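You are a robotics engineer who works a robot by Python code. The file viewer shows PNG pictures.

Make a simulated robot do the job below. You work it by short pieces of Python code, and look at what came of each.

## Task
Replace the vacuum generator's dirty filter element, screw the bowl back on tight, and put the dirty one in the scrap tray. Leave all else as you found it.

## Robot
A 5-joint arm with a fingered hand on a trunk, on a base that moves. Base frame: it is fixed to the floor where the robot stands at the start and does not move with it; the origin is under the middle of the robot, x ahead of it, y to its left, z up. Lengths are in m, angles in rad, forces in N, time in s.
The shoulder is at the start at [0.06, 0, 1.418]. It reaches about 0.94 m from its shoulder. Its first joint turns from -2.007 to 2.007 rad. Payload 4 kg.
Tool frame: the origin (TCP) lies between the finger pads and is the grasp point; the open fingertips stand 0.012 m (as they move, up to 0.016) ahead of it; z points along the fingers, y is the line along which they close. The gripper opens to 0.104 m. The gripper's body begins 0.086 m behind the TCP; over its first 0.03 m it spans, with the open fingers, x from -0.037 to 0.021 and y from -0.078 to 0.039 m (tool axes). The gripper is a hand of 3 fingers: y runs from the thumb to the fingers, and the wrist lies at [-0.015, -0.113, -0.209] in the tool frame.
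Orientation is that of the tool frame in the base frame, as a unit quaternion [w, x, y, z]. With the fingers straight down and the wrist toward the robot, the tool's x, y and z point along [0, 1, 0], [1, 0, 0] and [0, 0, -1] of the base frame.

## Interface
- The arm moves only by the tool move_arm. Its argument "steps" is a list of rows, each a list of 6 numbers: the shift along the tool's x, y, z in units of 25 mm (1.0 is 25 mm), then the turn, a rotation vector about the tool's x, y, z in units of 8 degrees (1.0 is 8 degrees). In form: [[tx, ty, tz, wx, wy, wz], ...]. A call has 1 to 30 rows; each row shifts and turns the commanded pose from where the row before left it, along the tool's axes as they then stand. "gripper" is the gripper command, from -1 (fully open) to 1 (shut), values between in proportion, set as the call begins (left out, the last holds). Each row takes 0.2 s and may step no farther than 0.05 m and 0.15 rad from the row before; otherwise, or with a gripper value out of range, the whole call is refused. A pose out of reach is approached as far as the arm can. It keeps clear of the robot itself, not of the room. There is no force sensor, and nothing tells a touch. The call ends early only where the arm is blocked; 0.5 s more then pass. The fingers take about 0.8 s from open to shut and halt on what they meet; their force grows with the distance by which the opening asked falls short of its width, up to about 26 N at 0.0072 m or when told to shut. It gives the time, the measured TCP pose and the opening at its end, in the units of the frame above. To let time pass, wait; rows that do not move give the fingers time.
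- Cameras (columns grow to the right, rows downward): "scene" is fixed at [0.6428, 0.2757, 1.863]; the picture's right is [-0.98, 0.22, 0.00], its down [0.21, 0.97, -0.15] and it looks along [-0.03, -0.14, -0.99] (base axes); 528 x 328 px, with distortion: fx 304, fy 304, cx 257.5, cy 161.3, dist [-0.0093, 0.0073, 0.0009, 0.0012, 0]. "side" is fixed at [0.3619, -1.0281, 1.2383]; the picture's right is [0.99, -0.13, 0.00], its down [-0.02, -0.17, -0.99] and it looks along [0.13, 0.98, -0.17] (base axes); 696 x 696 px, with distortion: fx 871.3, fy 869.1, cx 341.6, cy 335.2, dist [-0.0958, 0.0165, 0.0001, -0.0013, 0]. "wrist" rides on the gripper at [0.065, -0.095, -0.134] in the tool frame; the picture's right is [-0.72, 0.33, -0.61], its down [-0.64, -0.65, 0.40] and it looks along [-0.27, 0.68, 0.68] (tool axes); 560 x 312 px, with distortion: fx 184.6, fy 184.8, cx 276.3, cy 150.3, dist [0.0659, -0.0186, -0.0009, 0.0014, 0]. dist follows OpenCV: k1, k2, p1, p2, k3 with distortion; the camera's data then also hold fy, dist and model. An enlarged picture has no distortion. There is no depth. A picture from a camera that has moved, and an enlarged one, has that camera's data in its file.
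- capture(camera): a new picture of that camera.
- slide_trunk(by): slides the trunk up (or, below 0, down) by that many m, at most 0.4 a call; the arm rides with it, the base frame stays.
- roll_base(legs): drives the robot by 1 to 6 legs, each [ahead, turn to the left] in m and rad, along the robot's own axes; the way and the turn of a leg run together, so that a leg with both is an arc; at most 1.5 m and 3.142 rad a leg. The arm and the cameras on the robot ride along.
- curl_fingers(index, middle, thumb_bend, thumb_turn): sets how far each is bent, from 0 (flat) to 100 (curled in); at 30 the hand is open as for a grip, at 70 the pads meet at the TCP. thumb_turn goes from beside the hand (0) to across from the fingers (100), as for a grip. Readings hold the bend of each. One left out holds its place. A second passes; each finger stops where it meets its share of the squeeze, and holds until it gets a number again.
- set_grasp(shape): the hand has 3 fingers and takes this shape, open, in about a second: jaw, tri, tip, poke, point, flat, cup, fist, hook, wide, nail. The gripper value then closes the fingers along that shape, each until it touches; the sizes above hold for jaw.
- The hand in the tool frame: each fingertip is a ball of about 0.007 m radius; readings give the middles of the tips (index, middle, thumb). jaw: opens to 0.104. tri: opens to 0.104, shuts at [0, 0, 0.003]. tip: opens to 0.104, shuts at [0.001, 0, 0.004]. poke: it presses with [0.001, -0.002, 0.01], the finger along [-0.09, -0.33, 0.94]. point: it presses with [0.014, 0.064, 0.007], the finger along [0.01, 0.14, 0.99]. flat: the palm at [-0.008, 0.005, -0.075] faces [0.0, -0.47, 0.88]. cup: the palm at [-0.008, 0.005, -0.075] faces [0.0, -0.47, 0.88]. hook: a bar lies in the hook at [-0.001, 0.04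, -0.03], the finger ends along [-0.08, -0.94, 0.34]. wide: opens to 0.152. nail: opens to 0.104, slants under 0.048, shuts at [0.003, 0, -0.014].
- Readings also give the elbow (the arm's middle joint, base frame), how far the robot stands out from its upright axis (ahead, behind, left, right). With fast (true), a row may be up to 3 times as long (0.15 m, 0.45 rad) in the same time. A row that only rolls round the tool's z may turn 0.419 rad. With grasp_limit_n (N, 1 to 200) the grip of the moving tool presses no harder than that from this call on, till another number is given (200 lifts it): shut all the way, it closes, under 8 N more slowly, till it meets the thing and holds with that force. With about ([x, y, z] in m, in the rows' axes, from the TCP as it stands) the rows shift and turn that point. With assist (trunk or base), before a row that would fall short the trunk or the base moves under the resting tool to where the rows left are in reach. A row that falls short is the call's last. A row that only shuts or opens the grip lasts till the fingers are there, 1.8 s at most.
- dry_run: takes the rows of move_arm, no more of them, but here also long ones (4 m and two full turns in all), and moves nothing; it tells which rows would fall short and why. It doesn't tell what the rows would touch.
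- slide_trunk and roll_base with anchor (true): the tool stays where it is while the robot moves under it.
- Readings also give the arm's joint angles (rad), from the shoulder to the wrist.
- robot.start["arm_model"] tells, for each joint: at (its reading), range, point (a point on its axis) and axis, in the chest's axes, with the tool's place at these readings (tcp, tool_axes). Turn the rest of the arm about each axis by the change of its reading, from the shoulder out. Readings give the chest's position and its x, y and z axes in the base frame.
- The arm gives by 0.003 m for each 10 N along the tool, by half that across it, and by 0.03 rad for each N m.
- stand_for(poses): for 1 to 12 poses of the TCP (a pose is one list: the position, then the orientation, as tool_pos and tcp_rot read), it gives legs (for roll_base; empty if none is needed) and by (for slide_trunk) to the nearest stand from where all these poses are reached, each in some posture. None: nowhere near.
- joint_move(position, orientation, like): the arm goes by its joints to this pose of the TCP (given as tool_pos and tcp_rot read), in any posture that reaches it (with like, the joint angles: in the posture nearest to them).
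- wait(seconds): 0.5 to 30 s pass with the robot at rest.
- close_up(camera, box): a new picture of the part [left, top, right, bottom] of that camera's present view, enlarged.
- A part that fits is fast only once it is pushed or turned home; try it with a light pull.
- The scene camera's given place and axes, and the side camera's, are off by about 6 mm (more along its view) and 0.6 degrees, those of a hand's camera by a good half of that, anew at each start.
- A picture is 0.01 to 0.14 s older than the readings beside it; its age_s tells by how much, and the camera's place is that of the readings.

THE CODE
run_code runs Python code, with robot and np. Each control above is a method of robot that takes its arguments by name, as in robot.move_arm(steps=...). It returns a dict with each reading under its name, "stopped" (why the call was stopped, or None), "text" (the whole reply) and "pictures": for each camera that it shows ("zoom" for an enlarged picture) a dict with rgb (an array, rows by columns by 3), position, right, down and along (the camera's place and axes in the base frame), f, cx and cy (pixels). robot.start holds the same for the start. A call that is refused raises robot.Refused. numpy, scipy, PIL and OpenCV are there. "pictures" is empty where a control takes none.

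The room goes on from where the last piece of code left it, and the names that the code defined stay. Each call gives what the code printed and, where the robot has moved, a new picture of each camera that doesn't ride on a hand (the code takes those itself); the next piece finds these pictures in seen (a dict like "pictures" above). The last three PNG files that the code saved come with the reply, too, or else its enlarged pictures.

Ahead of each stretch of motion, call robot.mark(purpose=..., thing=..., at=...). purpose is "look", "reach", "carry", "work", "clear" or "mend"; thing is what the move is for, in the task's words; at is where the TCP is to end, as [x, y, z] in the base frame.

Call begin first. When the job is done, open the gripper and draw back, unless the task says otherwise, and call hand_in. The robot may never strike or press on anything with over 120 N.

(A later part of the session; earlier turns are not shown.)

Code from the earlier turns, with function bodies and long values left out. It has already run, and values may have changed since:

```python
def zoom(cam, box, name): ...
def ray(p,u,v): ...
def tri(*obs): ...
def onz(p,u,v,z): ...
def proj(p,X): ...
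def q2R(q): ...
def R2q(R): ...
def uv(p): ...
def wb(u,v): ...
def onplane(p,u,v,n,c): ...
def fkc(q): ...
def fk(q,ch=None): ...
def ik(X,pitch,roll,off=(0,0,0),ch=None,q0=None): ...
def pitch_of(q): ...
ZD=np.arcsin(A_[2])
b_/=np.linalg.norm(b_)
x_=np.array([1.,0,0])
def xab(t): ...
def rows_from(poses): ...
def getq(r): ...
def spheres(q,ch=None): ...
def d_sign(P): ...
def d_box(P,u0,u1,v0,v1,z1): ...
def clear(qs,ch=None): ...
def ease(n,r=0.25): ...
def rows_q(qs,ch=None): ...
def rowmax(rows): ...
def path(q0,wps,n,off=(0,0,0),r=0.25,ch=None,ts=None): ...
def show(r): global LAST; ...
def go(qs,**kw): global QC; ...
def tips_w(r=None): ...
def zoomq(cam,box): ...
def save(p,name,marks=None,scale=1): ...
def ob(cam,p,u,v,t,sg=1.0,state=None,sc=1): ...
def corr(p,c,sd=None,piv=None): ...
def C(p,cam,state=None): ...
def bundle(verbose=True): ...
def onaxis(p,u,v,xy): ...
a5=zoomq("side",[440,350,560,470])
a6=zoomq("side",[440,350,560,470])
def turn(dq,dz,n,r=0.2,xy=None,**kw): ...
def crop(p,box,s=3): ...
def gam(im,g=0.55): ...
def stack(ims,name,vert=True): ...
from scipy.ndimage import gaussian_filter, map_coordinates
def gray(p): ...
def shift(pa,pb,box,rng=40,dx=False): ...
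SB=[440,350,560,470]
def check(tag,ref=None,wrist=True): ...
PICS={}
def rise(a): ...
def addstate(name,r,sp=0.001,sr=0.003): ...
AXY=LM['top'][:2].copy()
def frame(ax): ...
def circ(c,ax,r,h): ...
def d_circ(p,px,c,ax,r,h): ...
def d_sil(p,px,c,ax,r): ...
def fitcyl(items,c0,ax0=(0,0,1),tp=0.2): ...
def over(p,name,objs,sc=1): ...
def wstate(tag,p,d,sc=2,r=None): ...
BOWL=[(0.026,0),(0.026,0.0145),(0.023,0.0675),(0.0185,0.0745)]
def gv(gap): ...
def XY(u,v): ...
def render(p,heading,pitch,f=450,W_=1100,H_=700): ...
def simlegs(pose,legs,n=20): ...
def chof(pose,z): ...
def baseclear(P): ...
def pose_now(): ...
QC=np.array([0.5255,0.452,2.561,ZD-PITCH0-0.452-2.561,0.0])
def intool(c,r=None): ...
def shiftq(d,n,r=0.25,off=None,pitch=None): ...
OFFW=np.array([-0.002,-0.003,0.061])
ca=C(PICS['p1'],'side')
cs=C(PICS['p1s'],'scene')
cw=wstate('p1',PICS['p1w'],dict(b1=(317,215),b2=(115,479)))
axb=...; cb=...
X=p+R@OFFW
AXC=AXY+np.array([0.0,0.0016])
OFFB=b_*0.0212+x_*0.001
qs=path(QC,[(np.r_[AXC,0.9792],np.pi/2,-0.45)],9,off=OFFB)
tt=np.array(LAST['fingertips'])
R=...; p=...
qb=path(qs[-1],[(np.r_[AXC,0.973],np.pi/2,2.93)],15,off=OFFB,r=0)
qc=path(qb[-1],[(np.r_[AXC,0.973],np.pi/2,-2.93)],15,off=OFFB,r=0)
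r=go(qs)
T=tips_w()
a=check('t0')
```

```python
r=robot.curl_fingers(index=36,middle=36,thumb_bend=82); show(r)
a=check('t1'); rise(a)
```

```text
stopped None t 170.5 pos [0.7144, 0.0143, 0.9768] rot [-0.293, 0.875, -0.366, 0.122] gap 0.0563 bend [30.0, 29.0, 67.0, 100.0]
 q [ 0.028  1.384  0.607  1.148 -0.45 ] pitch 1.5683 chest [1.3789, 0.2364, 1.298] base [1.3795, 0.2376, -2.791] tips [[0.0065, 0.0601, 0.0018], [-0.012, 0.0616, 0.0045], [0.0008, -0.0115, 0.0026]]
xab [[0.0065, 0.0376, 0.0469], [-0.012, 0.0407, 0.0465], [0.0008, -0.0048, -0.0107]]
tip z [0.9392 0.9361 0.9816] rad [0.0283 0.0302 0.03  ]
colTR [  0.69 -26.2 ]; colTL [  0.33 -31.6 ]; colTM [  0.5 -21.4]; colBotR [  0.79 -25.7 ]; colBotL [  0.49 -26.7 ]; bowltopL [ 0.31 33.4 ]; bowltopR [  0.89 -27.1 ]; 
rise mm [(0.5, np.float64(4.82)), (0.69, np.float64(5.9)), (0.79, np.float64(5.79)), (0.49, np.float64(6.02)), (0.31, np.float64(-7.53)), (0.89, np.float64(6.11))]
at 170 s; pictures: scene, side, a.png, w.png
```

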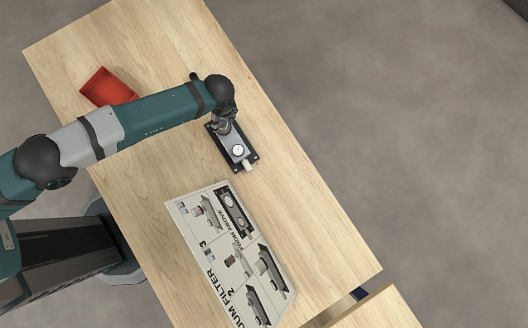

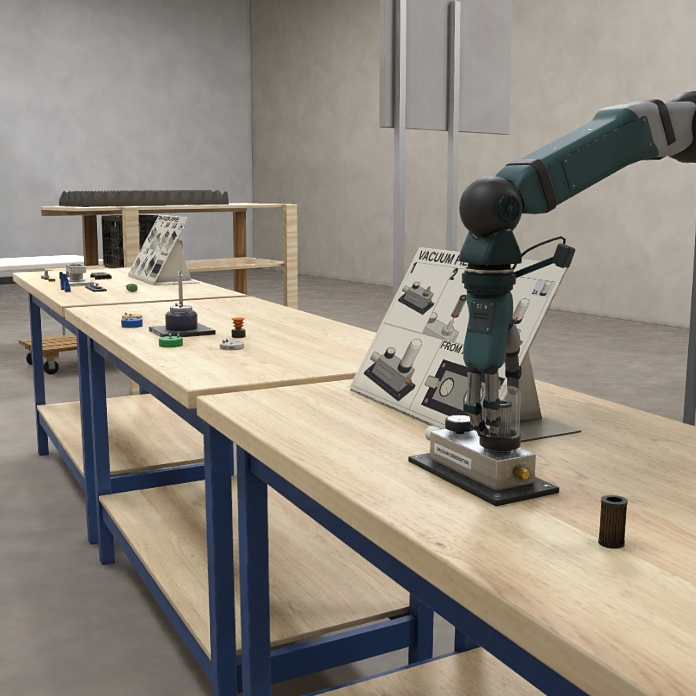

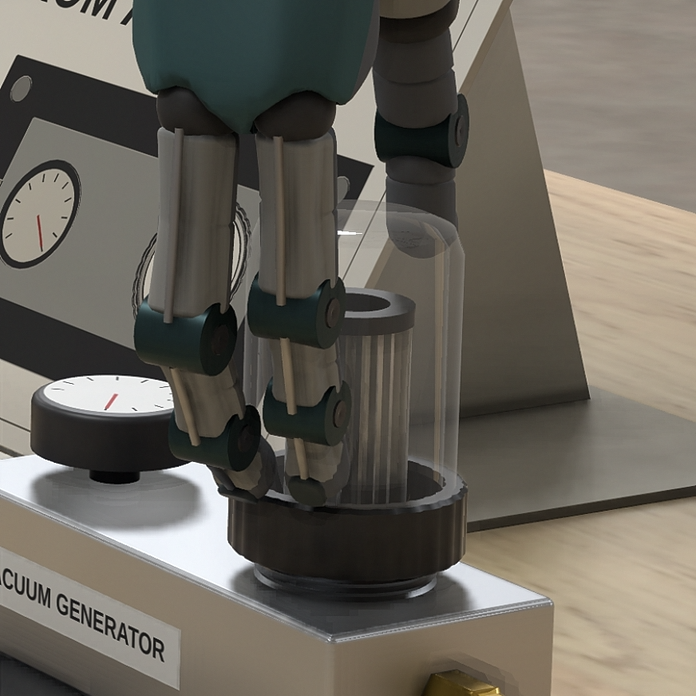

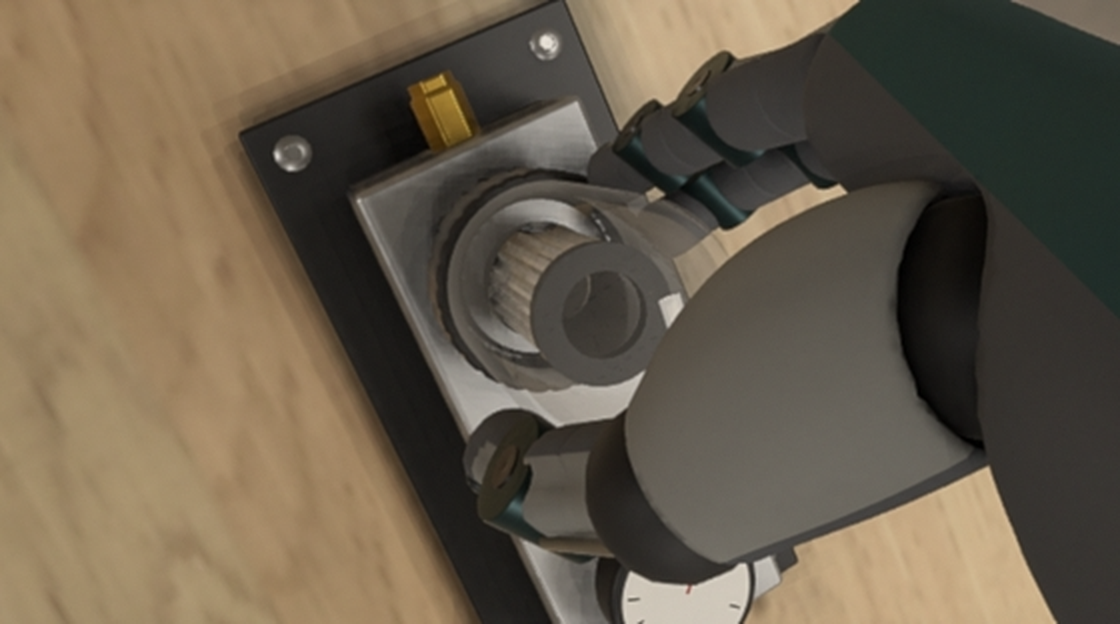

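```python
p,R,_=fk(QC); X=p+R@OFFB
qs=path(QC,[(np.r_[AXC,X[2]-0.001],np.pi/2,-0.1),(np.r_[AXC,X[2]-0.002],np.pi/2,2.93)],28,off=OFFB,r=0.12,ts=[0,0.35/3.38,1])
print(rowmax(rows_q(qs)))
robot.mark(purpose="work",thing="filter bowl (screw on)",at=[float(x) for x in fk(qs[-1])[0]])
r=go(qs); a=check('t2'); rise(a)
```

```text
(np.float64(0.003), np.float64(0.1393))
stopped None t 176.6 pos [0.684, -0.0108, 0.9764] rot [-0.151, 0.456, 0.832, -0.276] gap 0.0554 bend [30.0, 29.0, 68.0, 100.0]
 q [-0.002  1.208  0.972  0.969  2.927] pitch 1.5783 chest [1.3798, 0.2383, 1.2989] base [1.3796, 0.2376, -2.791] tips [[0.0065, 0.0601, 0.0018], [-0.0102, 0.0606, 0.0051], [0.0023, -0.01, 0.0019]]
 cmd [ 0.684  -0.0104  0.9772] err [ 0.     -0.0004 -0.0008] roterr [ 0.0025 -0.0047  0.0013]
xab [[0.0065, 0.0376, 0.0469], [-0.0102, 0.0405, 0.0453], [0.0023, -0.0045, -0.0091]]
tip z [0.939  0.9361 0.9809] rad [0.0274 0.027  0.0298]
colTR [  0.34 -33.3 ]; colTL [  0.34 -22.  ]; colTM [  0.46 -21.4 ]; colBotR [  0.71 -21.  ]; colBotL [  0.47 -22.  ]; bowltopL [0.41 1.  ]; bowltopR [  0.78 -22.3 ]; 
rise mm [(0.46, np.float64(4.82)), (0.34, np.float64(7.5)), (0.71, np.float64(4.73)), (0.47, np.float64(4.96)), (0.41, np.float64(-0.23)), (0.78, np.float64(5.02))]
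at 177 s; pictures: scene, side, a.png, w.png
```

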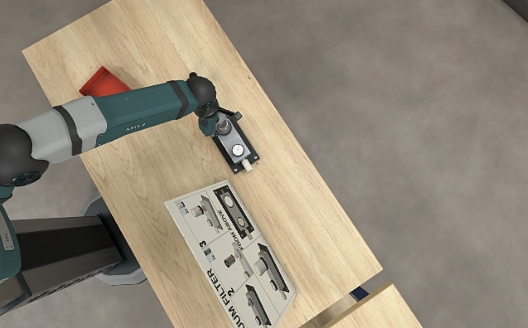

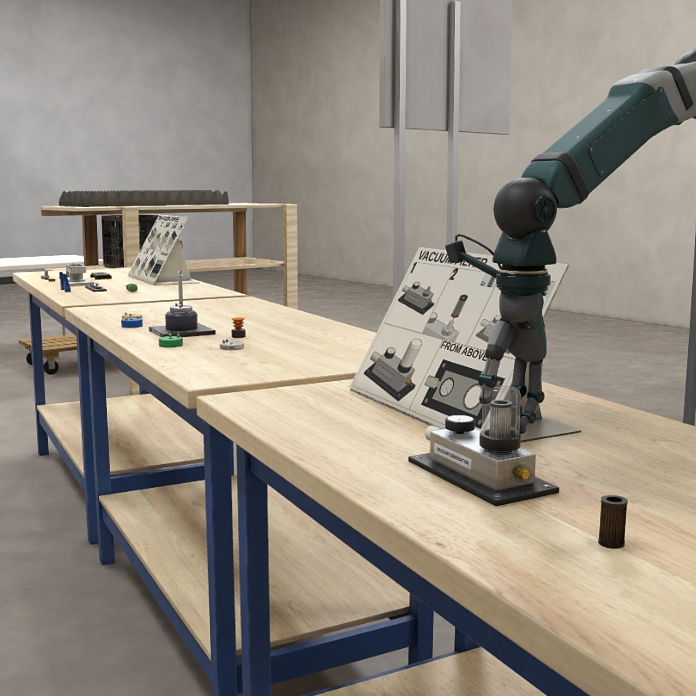

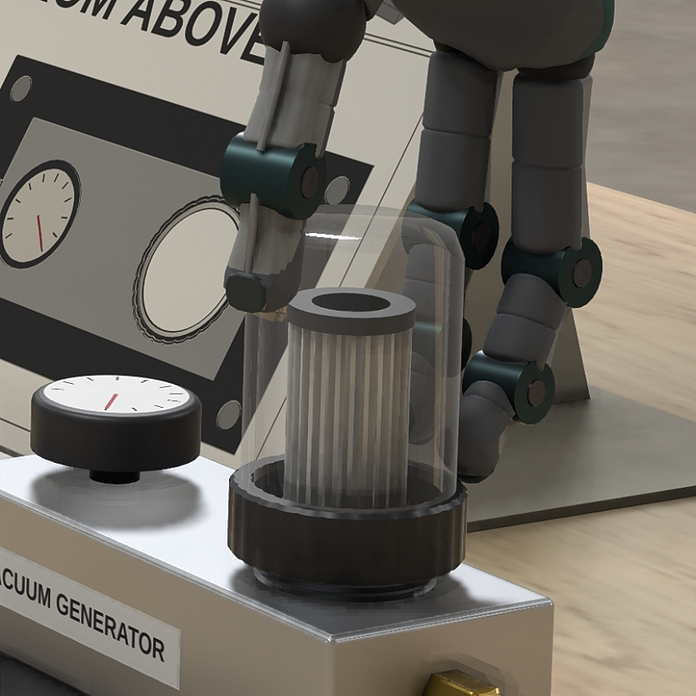

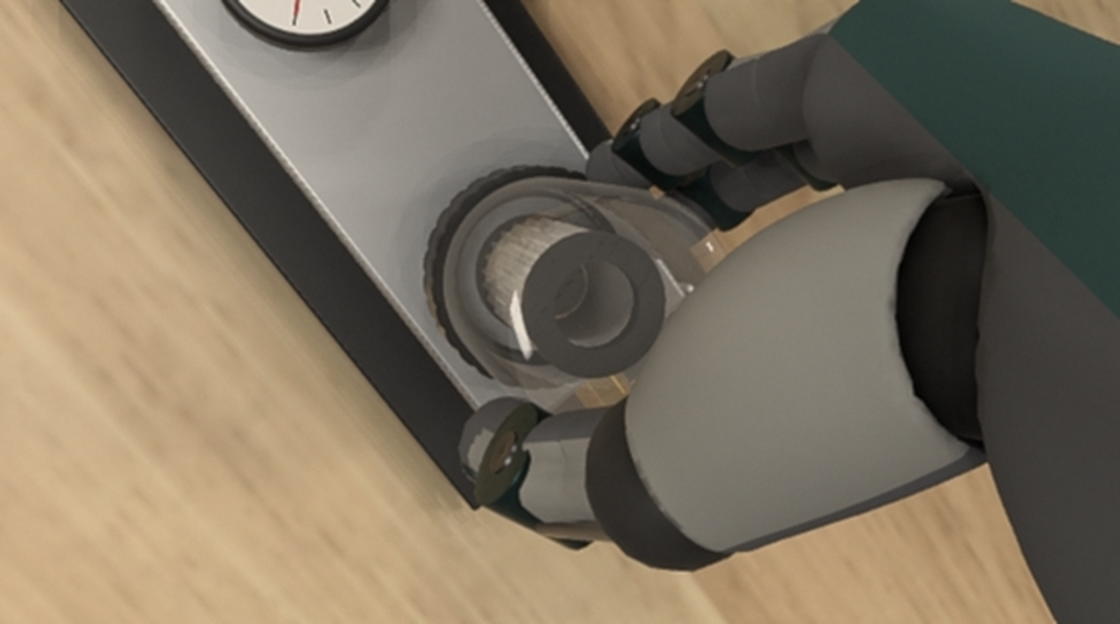

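```python
def openfingers():
    r=robot.curl_fingers(index=19,middle=19,thumb_bend=56); show(r)
    t=xab(r['fingertips'])
    if min(t[0,2],t[1,2])<0.056 or t[2,2]>-0.018:
        r=robot.wait(seconds=0.5); show(r)
    return r
def regrip(z,roll=-2.93,n=24,**kw):
    qs=path(QC,[(np.r_[AXC,z],np.pi/2,roll)],n,off=OFFB,r=0.2)
    robot.mark(purpose="reach",thing="filter bowl (new grip for next stroke)",at=[float(x) for x in fk(qs[-1])[0]])
    openfingers(); go(qs,fast=True,**kw)
    r=robot.curl_fingers(index=37,middle=37,thumb_bend=83); show(r); print(xab(r['fingertips']).round(4).tolist())
def stroke(dq,n,extra=0.0,**kw):
    p,R,_=fk(QC); X=p+R@OFFB
    qs=path(QC,[(np.r_[AXC,X[2]-0.002*dq/2/np.pi-extra],np.pi/2,QC[4]+dq)],n,off=OFFB,r=0.12)
    robot.mark(purpose="work",thing="filter bowl (screw on)",at=[float(x) for x in fk(qs[-1])[0]])
    return go(qs,**kw)
regrip(0.9785)
stroke(5.86,30,fast=True)
a=check('t3'); rise(a)
```

```text
stopped None t 177.8 pos [0.6826, -0.012, 0.9761] rot [-0.152, 0.456, 0.832, -0.278] gap 0.0821 bend [21.0, 19.0, 58.0, 100.0]
 q [-0.002  1.204  0.977  0.96   2.927] pitch 1.5703 chest [1.3798, 0.2382, 1.2989] base [1.3796, 0.2376, -2.791] tips [[0.0074, 0.0696, -0.0036], [-0.0122, 0.0777, 0.0003], [-0.0001, -0.0261, 0.0034]]
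stopped None t 183.2 pos [0.6799, -0.0048, 0.9779] rot [-0.207, 0.617, 0.72, -0.242] gap 0.0839 bend [20.0, 19.0, 58.0, 100.0]
 q [-0.01   1.225  0.93   0.983 -2.932] pitch 1.5673 chest [1.3798, 0.2382, 1.2989] base [1.3796, 0.2376, -2.791] tips [[0.0061, 0.0705, -0.003], [-0.0122, 0.0777, 0.0003], [0.0007, -0.0271, 0.003]]
 cmd [ 0.6805 -0.0024  0.9785] err [-0.0006 -0.0024 -0.0006] roterr [-0.0008  0.0022  0.0012]
stopped None t 184.4 pos [0.6806, -0.0044, 0.978] rot [-0.206, 0.617, 0.72, -0.24] gap 0.0565 bend [27.0, 28.0, 65.0, 100.0]
 q [-0.012  1.23   0.92   0.991 -2.93 ] pitch 1.5703 chest [1.3795, 0.2379, 1.2989] base [1.3795, 0.2376, -2.791] tips [[0.0063, 0.0624, 0.0008], [-0.012, 0.0625, 0.0049], [0.0033, -0.0093, 0.0009]]
[[0.0063, 0.0382, 0.0494], [-0.012, 0.0415, 0.047], [0.0033, -0.0049, -0.008]]
stopped None t 190.9 pos [0.6821, -0.0127, 0.9758] rot [-0.151, 0.458, 0.831, -0.276] gap 0.0566 bend [27.0, 28.0, 63.0, 100.0]
 q [-0.003  1.215  0.96   0.972  2.932] pitch 1.5763 chest [1.3797, 0.2379, 1.2989] base [1.3796, 0.2376, -2.791] tips [[0.0066, 0.0626, 0.0012], [-0.012, 0.0625, 0.0049], [0.0039, -0.0081, -0.0001]]
 cmd [ 0.684  -0.0104  0.9766] err [-0.0019 -0.0023 -0.0008] roterr [ 0.0014 -0.0055 -0.003 ]
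xab [[0.0066, 0.0386, 0.0493], [-0.012, 0.0415, 0.047], [0.0039, -0.005, -0.0064]]
tip z [0.9374 0.9346 0.9807] rad [0.027  0.0272 0.0298]
colTR [  0.37 -24.7 ]; colTL [  0.33 -14.  ]; colTM [  0.38 -19.5 ]; colBotR [  0.49 -12.7 ]; colBotL [  0.41 -13.7 ]; bowltopL [0.29 3.  ]; bowltopR [  0.7 -13.7]; 
rise mm [(0.38, np.float64(4.39)), (0.43, np.float64(-13.7)), (0.49, np.float64(2.86)), (0.41, np.float64(3.09)), (0.29, np.float64(-0.68)), (0.7, np.float64(3.09))]
at 191 s; pictures: scene, side, a.png, w.png
```

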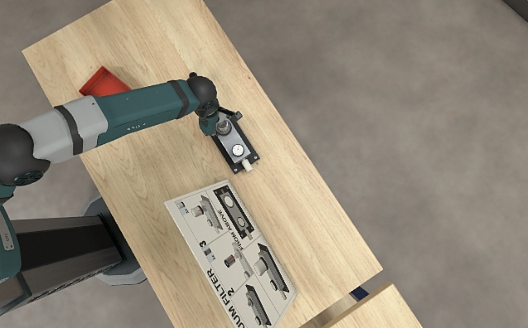

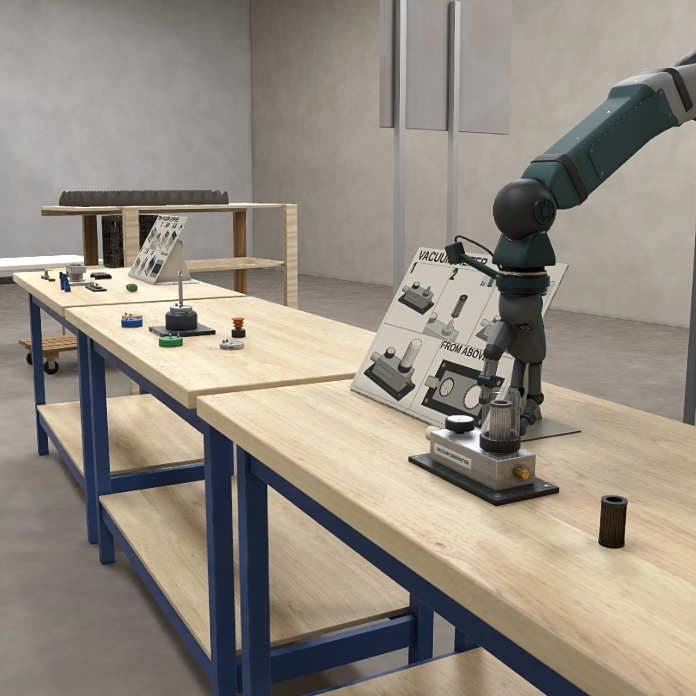

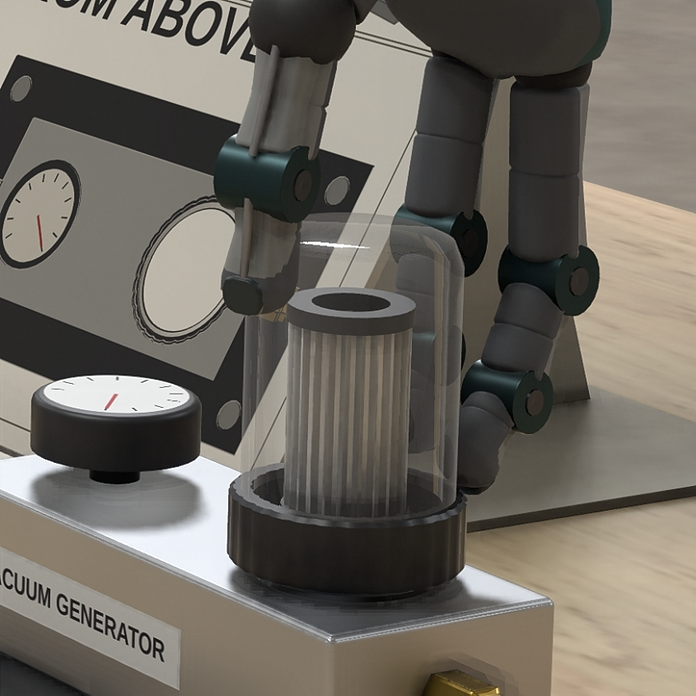

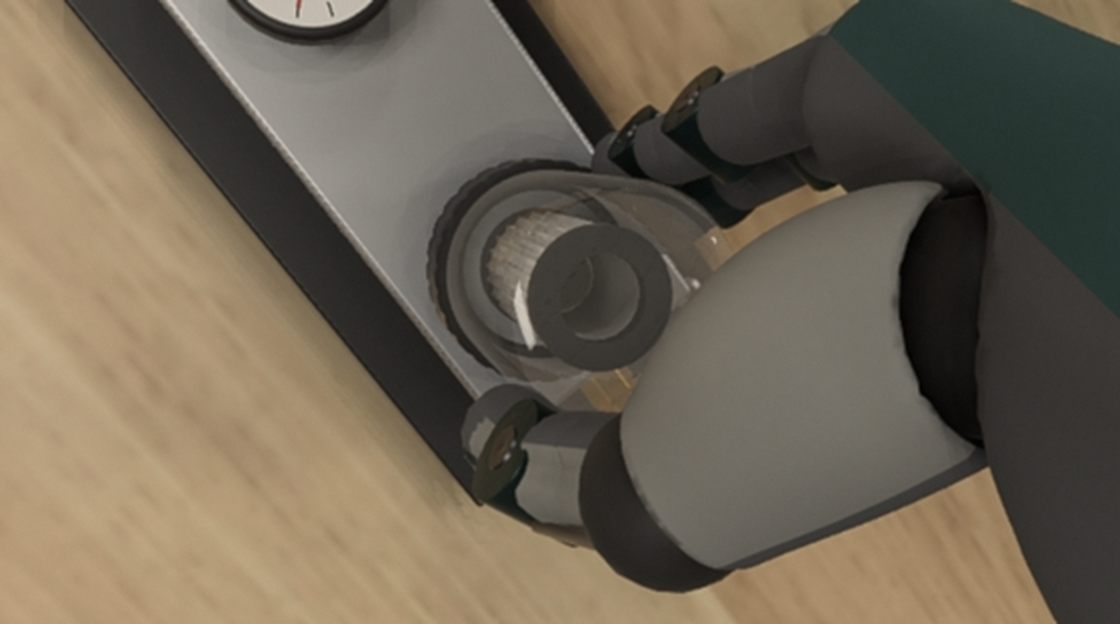

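```python
regrip(0.9766)
stroke(5.86,30,fast=True)
a=check('t4'); rise(a)
```

```text
stopped None t 192.1 pos [0.6823, -0.0123, 0.9755] rot [-0.153, 0.456, 0.831, -0.279] gap 0.0773 bend [24.0, 19.0, 58.0, 100.0]
 q [-0.002  1.21   0.974  0.956  2.927] pitch 1.5693 chest [1.3798, 0.2382, 1.2989] base [1.3796, 0.2376, -2.791] tips [[0.0082, 0.0659, -0.0013], [-0.0119, 0.0777, 0.0009], [0.0008, -0.0251, 0.0033]]
stopped None t 192.6 pos [0.6823, -0.0124, 0.9755] rot [-0.153, 0.455, 0.832, -0.279] gap 0.0831 bend [21.0, 19.0, 58.0, 99.0]
 q [-0.002  1.21   0.974  0.956  2.927] pitch 1.5693 chest [1.3798, 0.2382, 1.2989] base [1.3796, 0.2376, -2.791] tips [[0.0079, 0.0713, -0.0032], [-0.0119, 0.0777, 0.0009], [0.0, -0.0262, 0.0042]]
stopped None t 198.0 pos [0.6796, -0.0045, 0.9761] rot [-0.206, 0.616, 0.72, -0.244] gap 0.0871 bend [18.0, 19.0, 58.0, 99.0]
 q [-0.01   1.229  0.934  0.974 -2.934] pitch 1.5663 chest [1.3798, 0.2381, 1.2989] base [1.3796, 0.2376, -2.791] tips [[0.0078, 0.0736, -0.0054], [-0.0113, 0.0781, 0.0005], [0.0, -0.0266, 0.0038]]
 cmd [ 0.6805 -0.0024  0.9766] err [-0.0009 -0.0021 -0.0005] roterr [-0.0045  0.0037  0.004 ]
stopped None t 199.3 pos [0.6797, -0.0049, 0.9759] rot [-0.206, 0.616, 0.721, -0.241] gap 0.0562 bend [30.0, 29.0, 65.0, 100.0]
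 q [-0.012  1.236  0.92   0.99  -2.934] pitch 1.5753 chest [1.3798, 0.2381, 1.2988] base [1.3796, 0.2376, -2.791] tips [[0.0058, 0.0609, 0.001], [-0.0118, 0.0609, 0.0052], [0.0026, -0.0099, 0.0008]]
[[0.0058, 0.0374, 0.048], [-0.0118, 0.0408, 0.0455], [0.0026, -0.0053, -0.0084]]
stopped None t 205.6 pos [0.6833, -0.012, 0.973] rot [-0.149, 0.456, 0.833, -0.275] gap 0.0556 bend [30.0, 29.0, 65.0, 100.0]
 q [-0.002  1.22   0.96   0.972  2.929] pitch 1.5813 chest [1.3798, 0.2379, 1.2989] base [1.3796, 0.2376, -2.791] tips [[0.0058, 0.0609, 0.001], [-0.0118, 0.0609, 0.0052], [0.0026, -0.0099, 0.0008]]
 cmd [ 0.684  -0.0104  0.9747] err [-0.0007 -0.0016 -0.0017] roterr [ 0.0029 -0.0093  0.003 ]
xab [[0.0058, 0.0374, 0.048], [-0.0118, 0.0408, 0.0455], [0.0026, -0.0053, -0.0084]]
tip z [0.936  0.9327 0.9782] rad [0.0271 0.0272 0.0303]
colTR [  0.37 -16.7 ]; colTL [  0.35 -12.4 ]; colTM [ 0.57 -5.1 ]; colBotR [ 0.72 -5.2 ]; colBotL [ 0.7 -5.3]; bowltopL [ 0.32 13.7 ]; bowltopR [ 0.8 -5.4]; 
rise mm [(0.6, np.float64(-14.76)), (0.37, np.float64(3.76)), (0.72, np.float64(1.17)), (0.7, np.float64(1.19)), (0.32, np.float64(-3.09)), (0.8, np.float64(1.22))]
at 206 s; pictures: scene, side, a.png, w.png
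```

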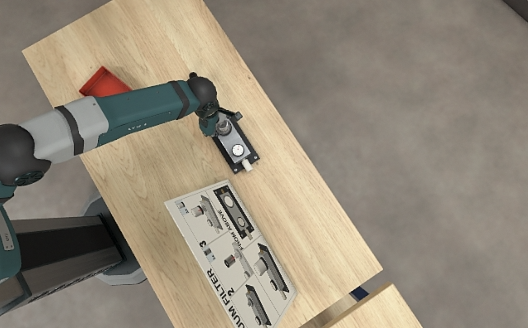

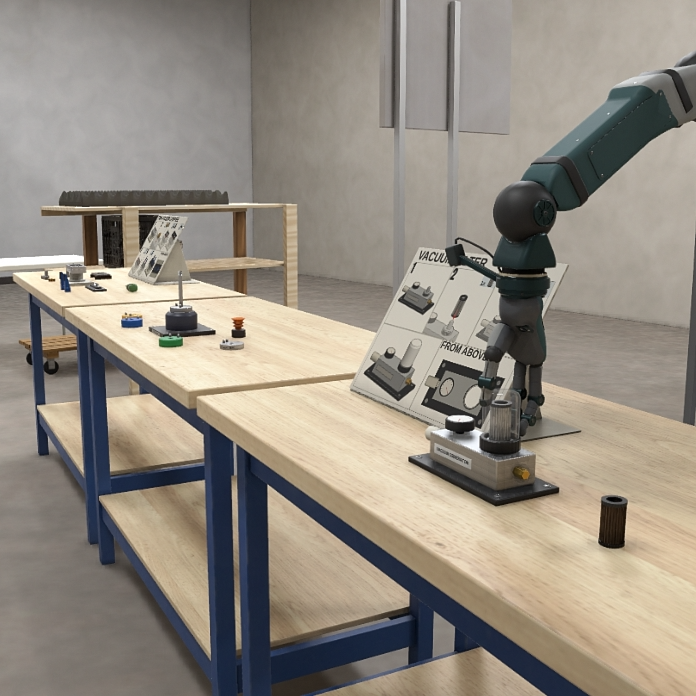

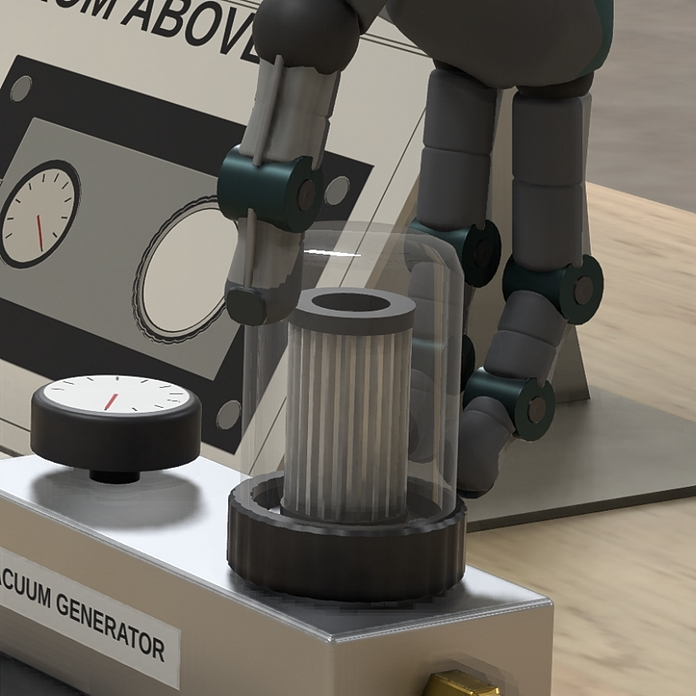

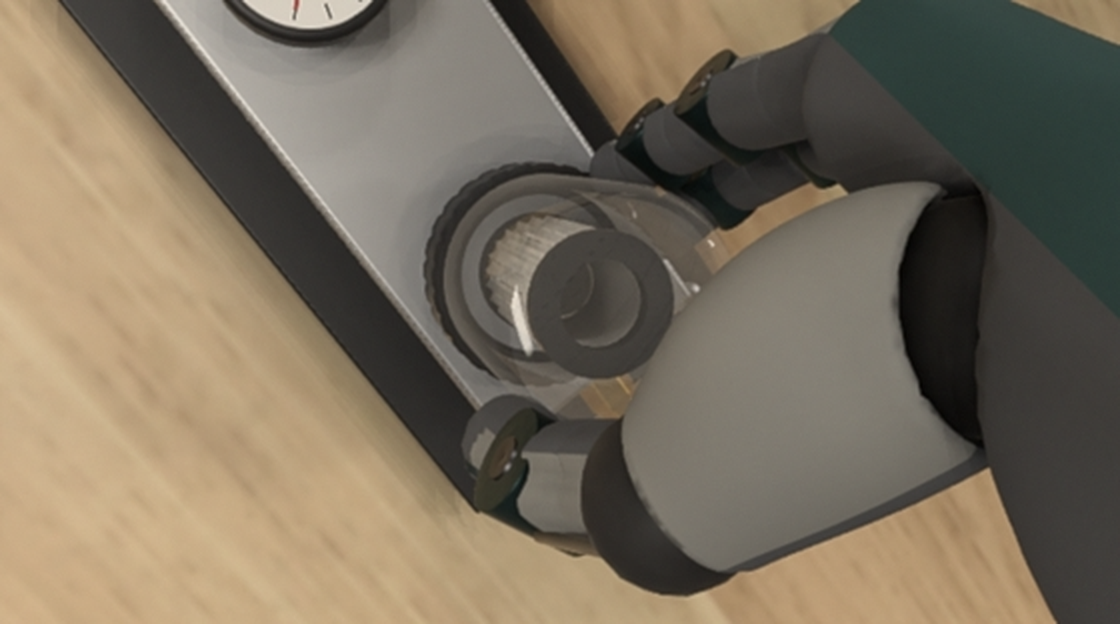

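```python
regrip(0.9745,grasp_limit_n=200)
stroke(3.45,28)
a=check('t5'); rise(a)
```

```text
stopped None t 206.9 pos [0.6832, -0.0119, 0.973] rot [-0.151, 0.454, 0.833, -0.278] gap 0.0778 bend [26.0, 19.0, 58.0, 100.0]
 q [-0.002  1.215  0.972  0.958  2.925] pitch 1.5743 chest [1.3798, 0.2382, 1.2989] base [1.3796, 0.2376, -2.791] tips [[0.0074, 0.0671, -0.0027], [-0.0109, 0.0783, 0.0007], [0.0005, -0.0257, 0.0027]]
stopped None t 207.4 pos [0.6832, -0.012, 0.973] rot [-0.151, 0.454, 0.833, -0.278] gap 0.0806 bend [25.0, 19.0, 56.0, 99.0]
 q [-0.002  1.215  0.972  0.958  2.925] pitch 1.5743 chest [1.3798, 0.2382, 1.2989] base [1.3796, 0.2376, -2.791] tips [[0.0068, 0.0694, -0.0022], [-0.0109, 0.0783, 0.0007], [-0.0003, -0.0272, 0.0033]]
stopped None t 212.7 pos [0.6806, -0.005, 0.9722] rot [-0.207, 0.617, 0.719, -0.242] gap 0.0848 bend [19.0, 19.0, 58.0, 99.0]
 q [-0.012  1.237  0.923  0.979 -2.93 ] pitch 1.5683 chest [1.3798, 0.2381, 1.2989] base [1.3796, 0.2376, -2.791] tips [[0.0079, 0.073, -0.0041], [-0.0109, 0.0783, 0.0007], [0.0007, -0.026, 0.0032]]
 cmd [ 0.6805 -0.0024  0.9745] err [ 0.0001 -0.0026 -0.0023] roterr [-0.0013  0.0026 -0.    ]
stopped None t 213.9 pos [0.6771, -0.0054, 0.973] rot [-0.205, 0.618, 0.72, -0.239] gap 0.0546 bend [24.0, 27.0, 80.0, 99.0]
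 q [-0.012  1.255  0.883  1.011 -2.929] pitch 1.5783 chest [1.3784, 0.2384, 1.2982] base [1.3794, 0.2375, -2.791] tips [[0.0061, 0.0663, 0.0005], [-0.0131, 0.0644, 0.0023], [0.0057, -0.0039, -0.0004]]
[[0.0061, 0.0403, 0.0527], [-0.0131, 0.0406, 0.0501], [0.0057, -0.0027, -0.0029]]
stopped None t 220.0 pos [0.7245, -0.004, 0.9704] rot [0.191, -0.6, 0.738, -0.243] gap 0.0544 bend [25.0, 27.0, 80.0, 100.0]
 q [0.047 1.288 0.829 1.009 0.515] pitch 1.5553 chest [1.382, 0.2384, 1.2993] base [1.3796, 0.2376, -2.791] tips [[0.0071, 0.0643, -0.0006], [-0.0121, 0.0643, 0.0027], [0.0014, -0.0044, -0.0008]]
 cmd [ 0.7222 -0.0018  0.9734] err [ 0.0023 -0.0022 -0.003 ] roterr [-0.0058  0.0191  0.0072]
xab [[0.0071, 0.0382, 0.0517], [-0.0121, 0.0409, 0.0497], [0.0014, -0.0033, -0.003]]
tip z [0.9332 0.9303 0.9736] rad [0.0296 0.0296 0.0267]
colTR [ 0.65 -0.3 ]; colTL [ 0.42 -7.4 ]; colTM [0.53 0.4 ]; colBotR [ 0.82 -0.4 ]; colBotL [0.75 0.1 ]; bowltopL [ 0.98 -0.2 ]; bowltopR [ 0.7 -0.4]; 
rise mm [(0.53, np.float64(-0.09)), (0.65, np.float64(0.07)), (0.82, np.float64(0.09)), (0.75, np.float64(-0.02)), (0.98, np.float64(0.05)), (0.7, np.float64(0.09))]
at 220 s; pictures: scene, side, a.png, w.png
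```

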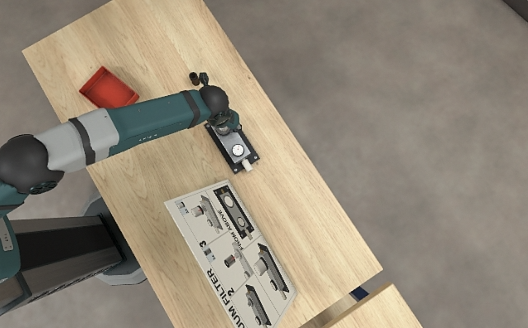

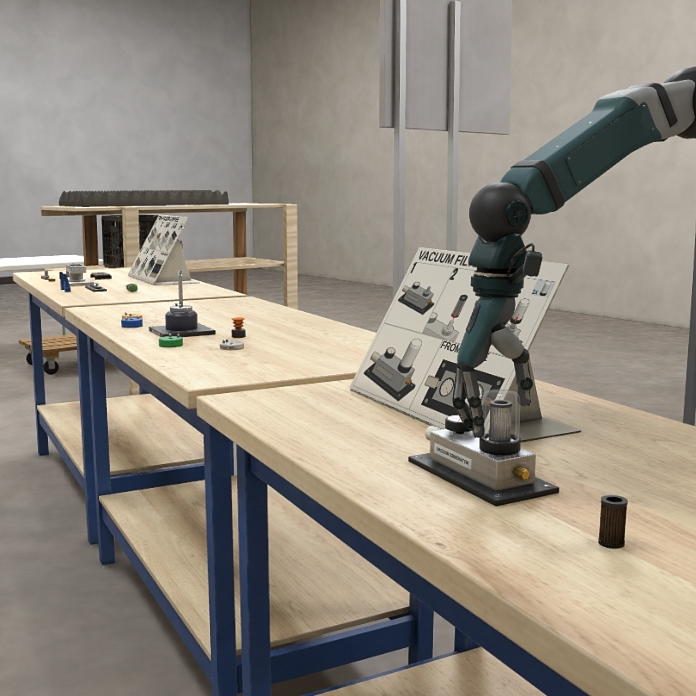

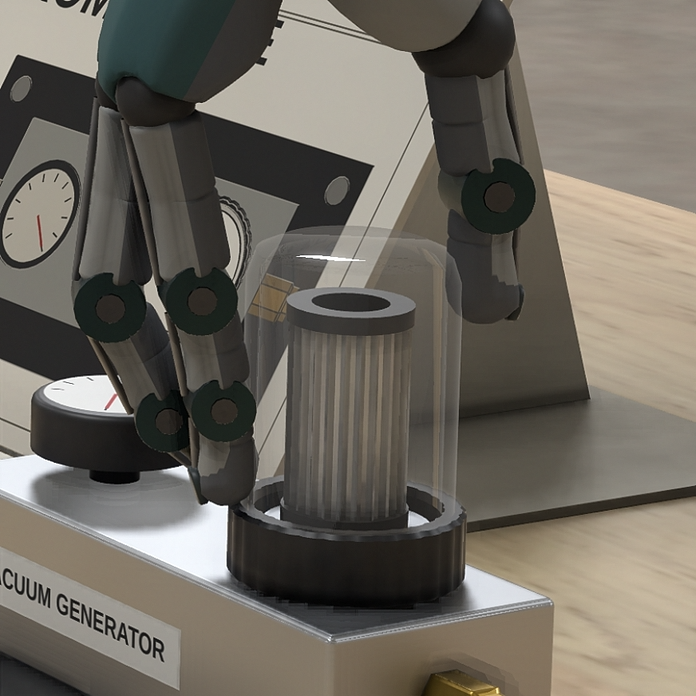

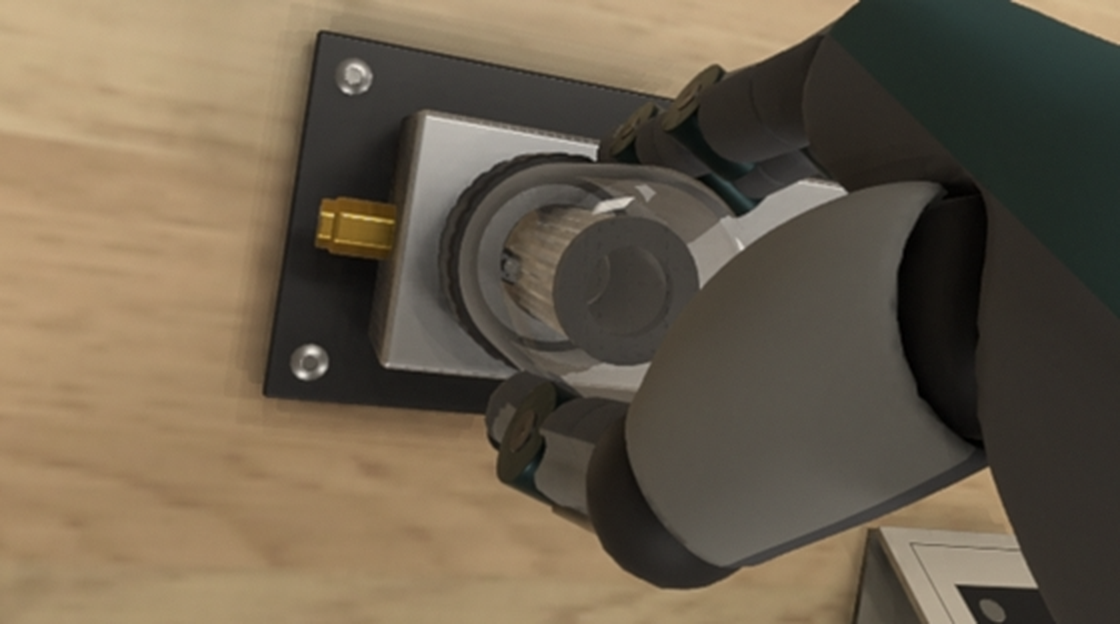

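```python
def ribs(p,dz=0.0,h=0.0138,r=0.0256,a0=-45,a1=60):
    c=C(p,'side'); o=np.array(c['position'][:2])-AXY; base=np.arctan2(o[1],o[0])
    th=np.radians(np.arange(a0,a1,0.25)); P=np.c_[AXY[0]+r*np.cos(base+th),AXY[1]+r*np.sin(base+th),np.full(len(th),0.9088+h+dz)]
    px=proj(c,P); g=gray(p); v=np.mean([map_coordinates(g,[px[:,1]+k,px[:,0]],order=1) for k in (-1.5,-0.5,0.5,1.5)],0)
    v=v-gaussian_filter(v,24); return th,v*np.hanning(len(v))
th,v=ribs(a5,a0=-20)
sp_=[(abs((v*np.exp(-1j*n*th)).sum()),n) for n in range(16,60)]; print(sorted(sp_)[-4:])
NR=max(sp_)[1]
def phase(p,dz=0):
    th,v=ribs(p,dz,a0=-20); z=(v*np.exp(-1j*NR*th)).sum(); return round(float(np.degrees(np.angle(z))/NR),2),round(float(abs(z)))
print('orig',phase(a5),phase(a6),'now',phase(PICS['t5']))
stroke(0.35,7)
a=check('t6'); rise(a); print(phase(a))
```

```text
[(np.float64(32.39690466070442), 28), (np.float64(36.370028567841715), 25), (np.float64(37.98790946756802), 27), (np.float64(39.47103623357243), 26)]
orig (-0.98, 39) (-0.61, 40) now (4.67, 32)
stopped None t 221.7 pos [0.7218, -0.0128, 0.9705] rot [0.143, -0.466, 0.829, -0.274] gap 0.0538 bend [26.0, 27.0, 65.0, 100.0]
 q [0.047 1.251 0.904 0.963 0.857] pitch 1.5473 chest [1.3814, 0.2379, 1.2982] base [1.3796, 0.2376, -2.791] tips [[0.0088, 0.0645, 0.0012], [-0.0104, 0.0634, 0.0028], [-0.0009, -0.0049, -0.0009]]
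 cmd [ 0.7197 -0.0087  0.9733] err [ 0.0021 -0.0041 -0.0028] roterr [-0.0062  0.0245  0.0135]
xab [[0.0088, 0.0398, 0.0508], [-0.0104, 0.0404, 0.049], [-0.0009, -0.0037, -0.0034]]
tip z [0.9318 0.9308 0.9741] rad [0.0289 0.027  0.0277]
colTR [0.62 0.1 ]; colTL [0.34 1.2 ]; colTM [0.48 0.7 ]; colBotR [ 0.82 -0.3 ]; colBotL [0.74 0.2 ]; bowltopL [0.99 0.  ]; bowltopR [0.77 0.  ]; 
rise mm [(0.48, np.float64(-0.16)), (0.62, np.float64(-0.02)), (0.82, np.float64(0.07)), (0.74, np.float64(-0.05)), (0.99, np.float64(0.0)), (0.77, np.float64(0.0))]
(4.22, 45)
at 222 s; pictures: scene, side, a.png, w.png
```

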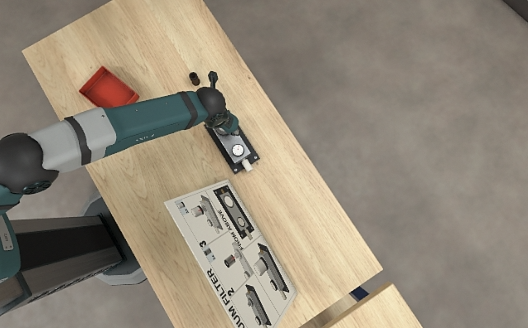

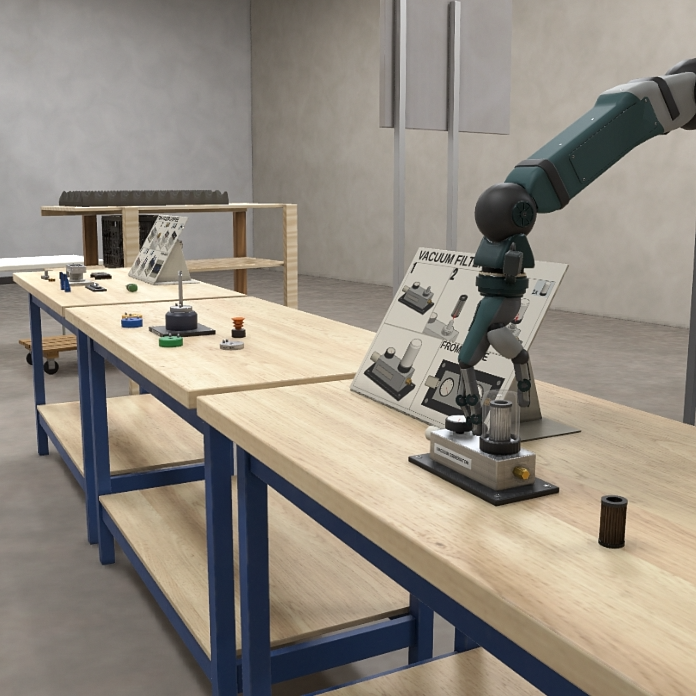

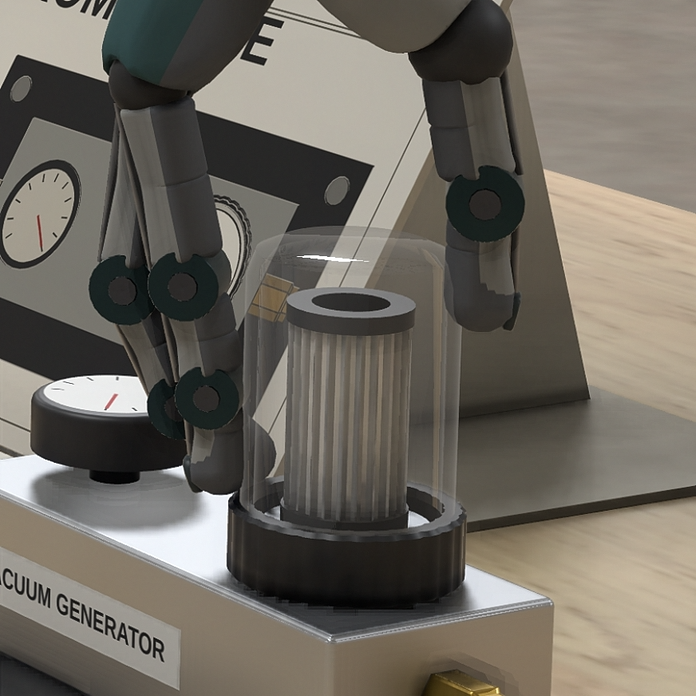

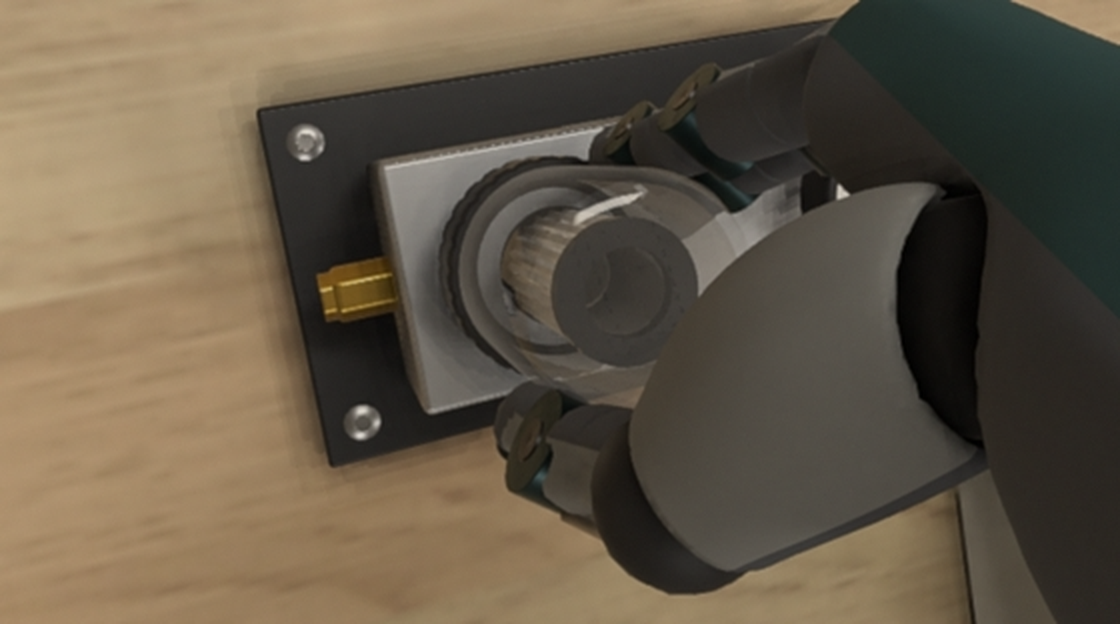

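```python
stroke(0.16,4)
a=check('t7'); rise(a); print(phase(PICS['t6']),phase(a))
stack([gam(crop(p_,(210,490,490,625),3),0.55) for p_ in (PICS['t5'],PICS['t6'],a)],"cmp.png")
```

```text
stopped None t 222.7 pos [0.719, -0.015, 0.9703] rot [0.12, -0.403, 0.861, -0.286] gap 0.0538 bend [26.0, 27.0, 65.0, 100.0]
 q [0.045 1.237 0.932 0.946 1.012] pitch 1.5443 chest [1.3816, 0.2378, 1.2982] base [1.3796, 0.2376, -2.791] tips [[0.01, 0.0627, 0.0011], [-0.0081, 0.0651, 0.0028], [-0.0046, -0.0037, -0.0008]]
 cmd [ 0.7178 -0.0115  0.9732] err [ 0.0012 -0.0035 -0.0029] roterr [-0.008   0.0273  0.0218]
xab [[0.01, 0.0386, 0.0494], [-0.0081, 0.0414, 0.0503], [-0.0046, -0.0029, -0.0025]]
tip z [0.9327 0.9295 0.973 ] rad [0.0289 0.0285 0.0262]
colTR [0.62 0.1 ]; colTL [0.41 1.  ]; colTM [0.49 0.7 ]; colBotR [ 0.82 -0.2 ]; colBotL [0.73 0.3 ]; bowltopL [0.99 0.  ]; bowltopR [ 0.75 -0.1 ]; 
rise mm [(0.49, np.float64(-0.16)), (0.62, np.float64(-0.02)), (0.82, np.float64(0.05)), (0.73, np.float64(-0.07)), (0.99, np.float64(0.0)), (0.75, np.float64(0.02))]
(4.22, 45) (4.53, 35)
at 223 s; pictures: scene, side, a.png, w.png, cmp.png
```

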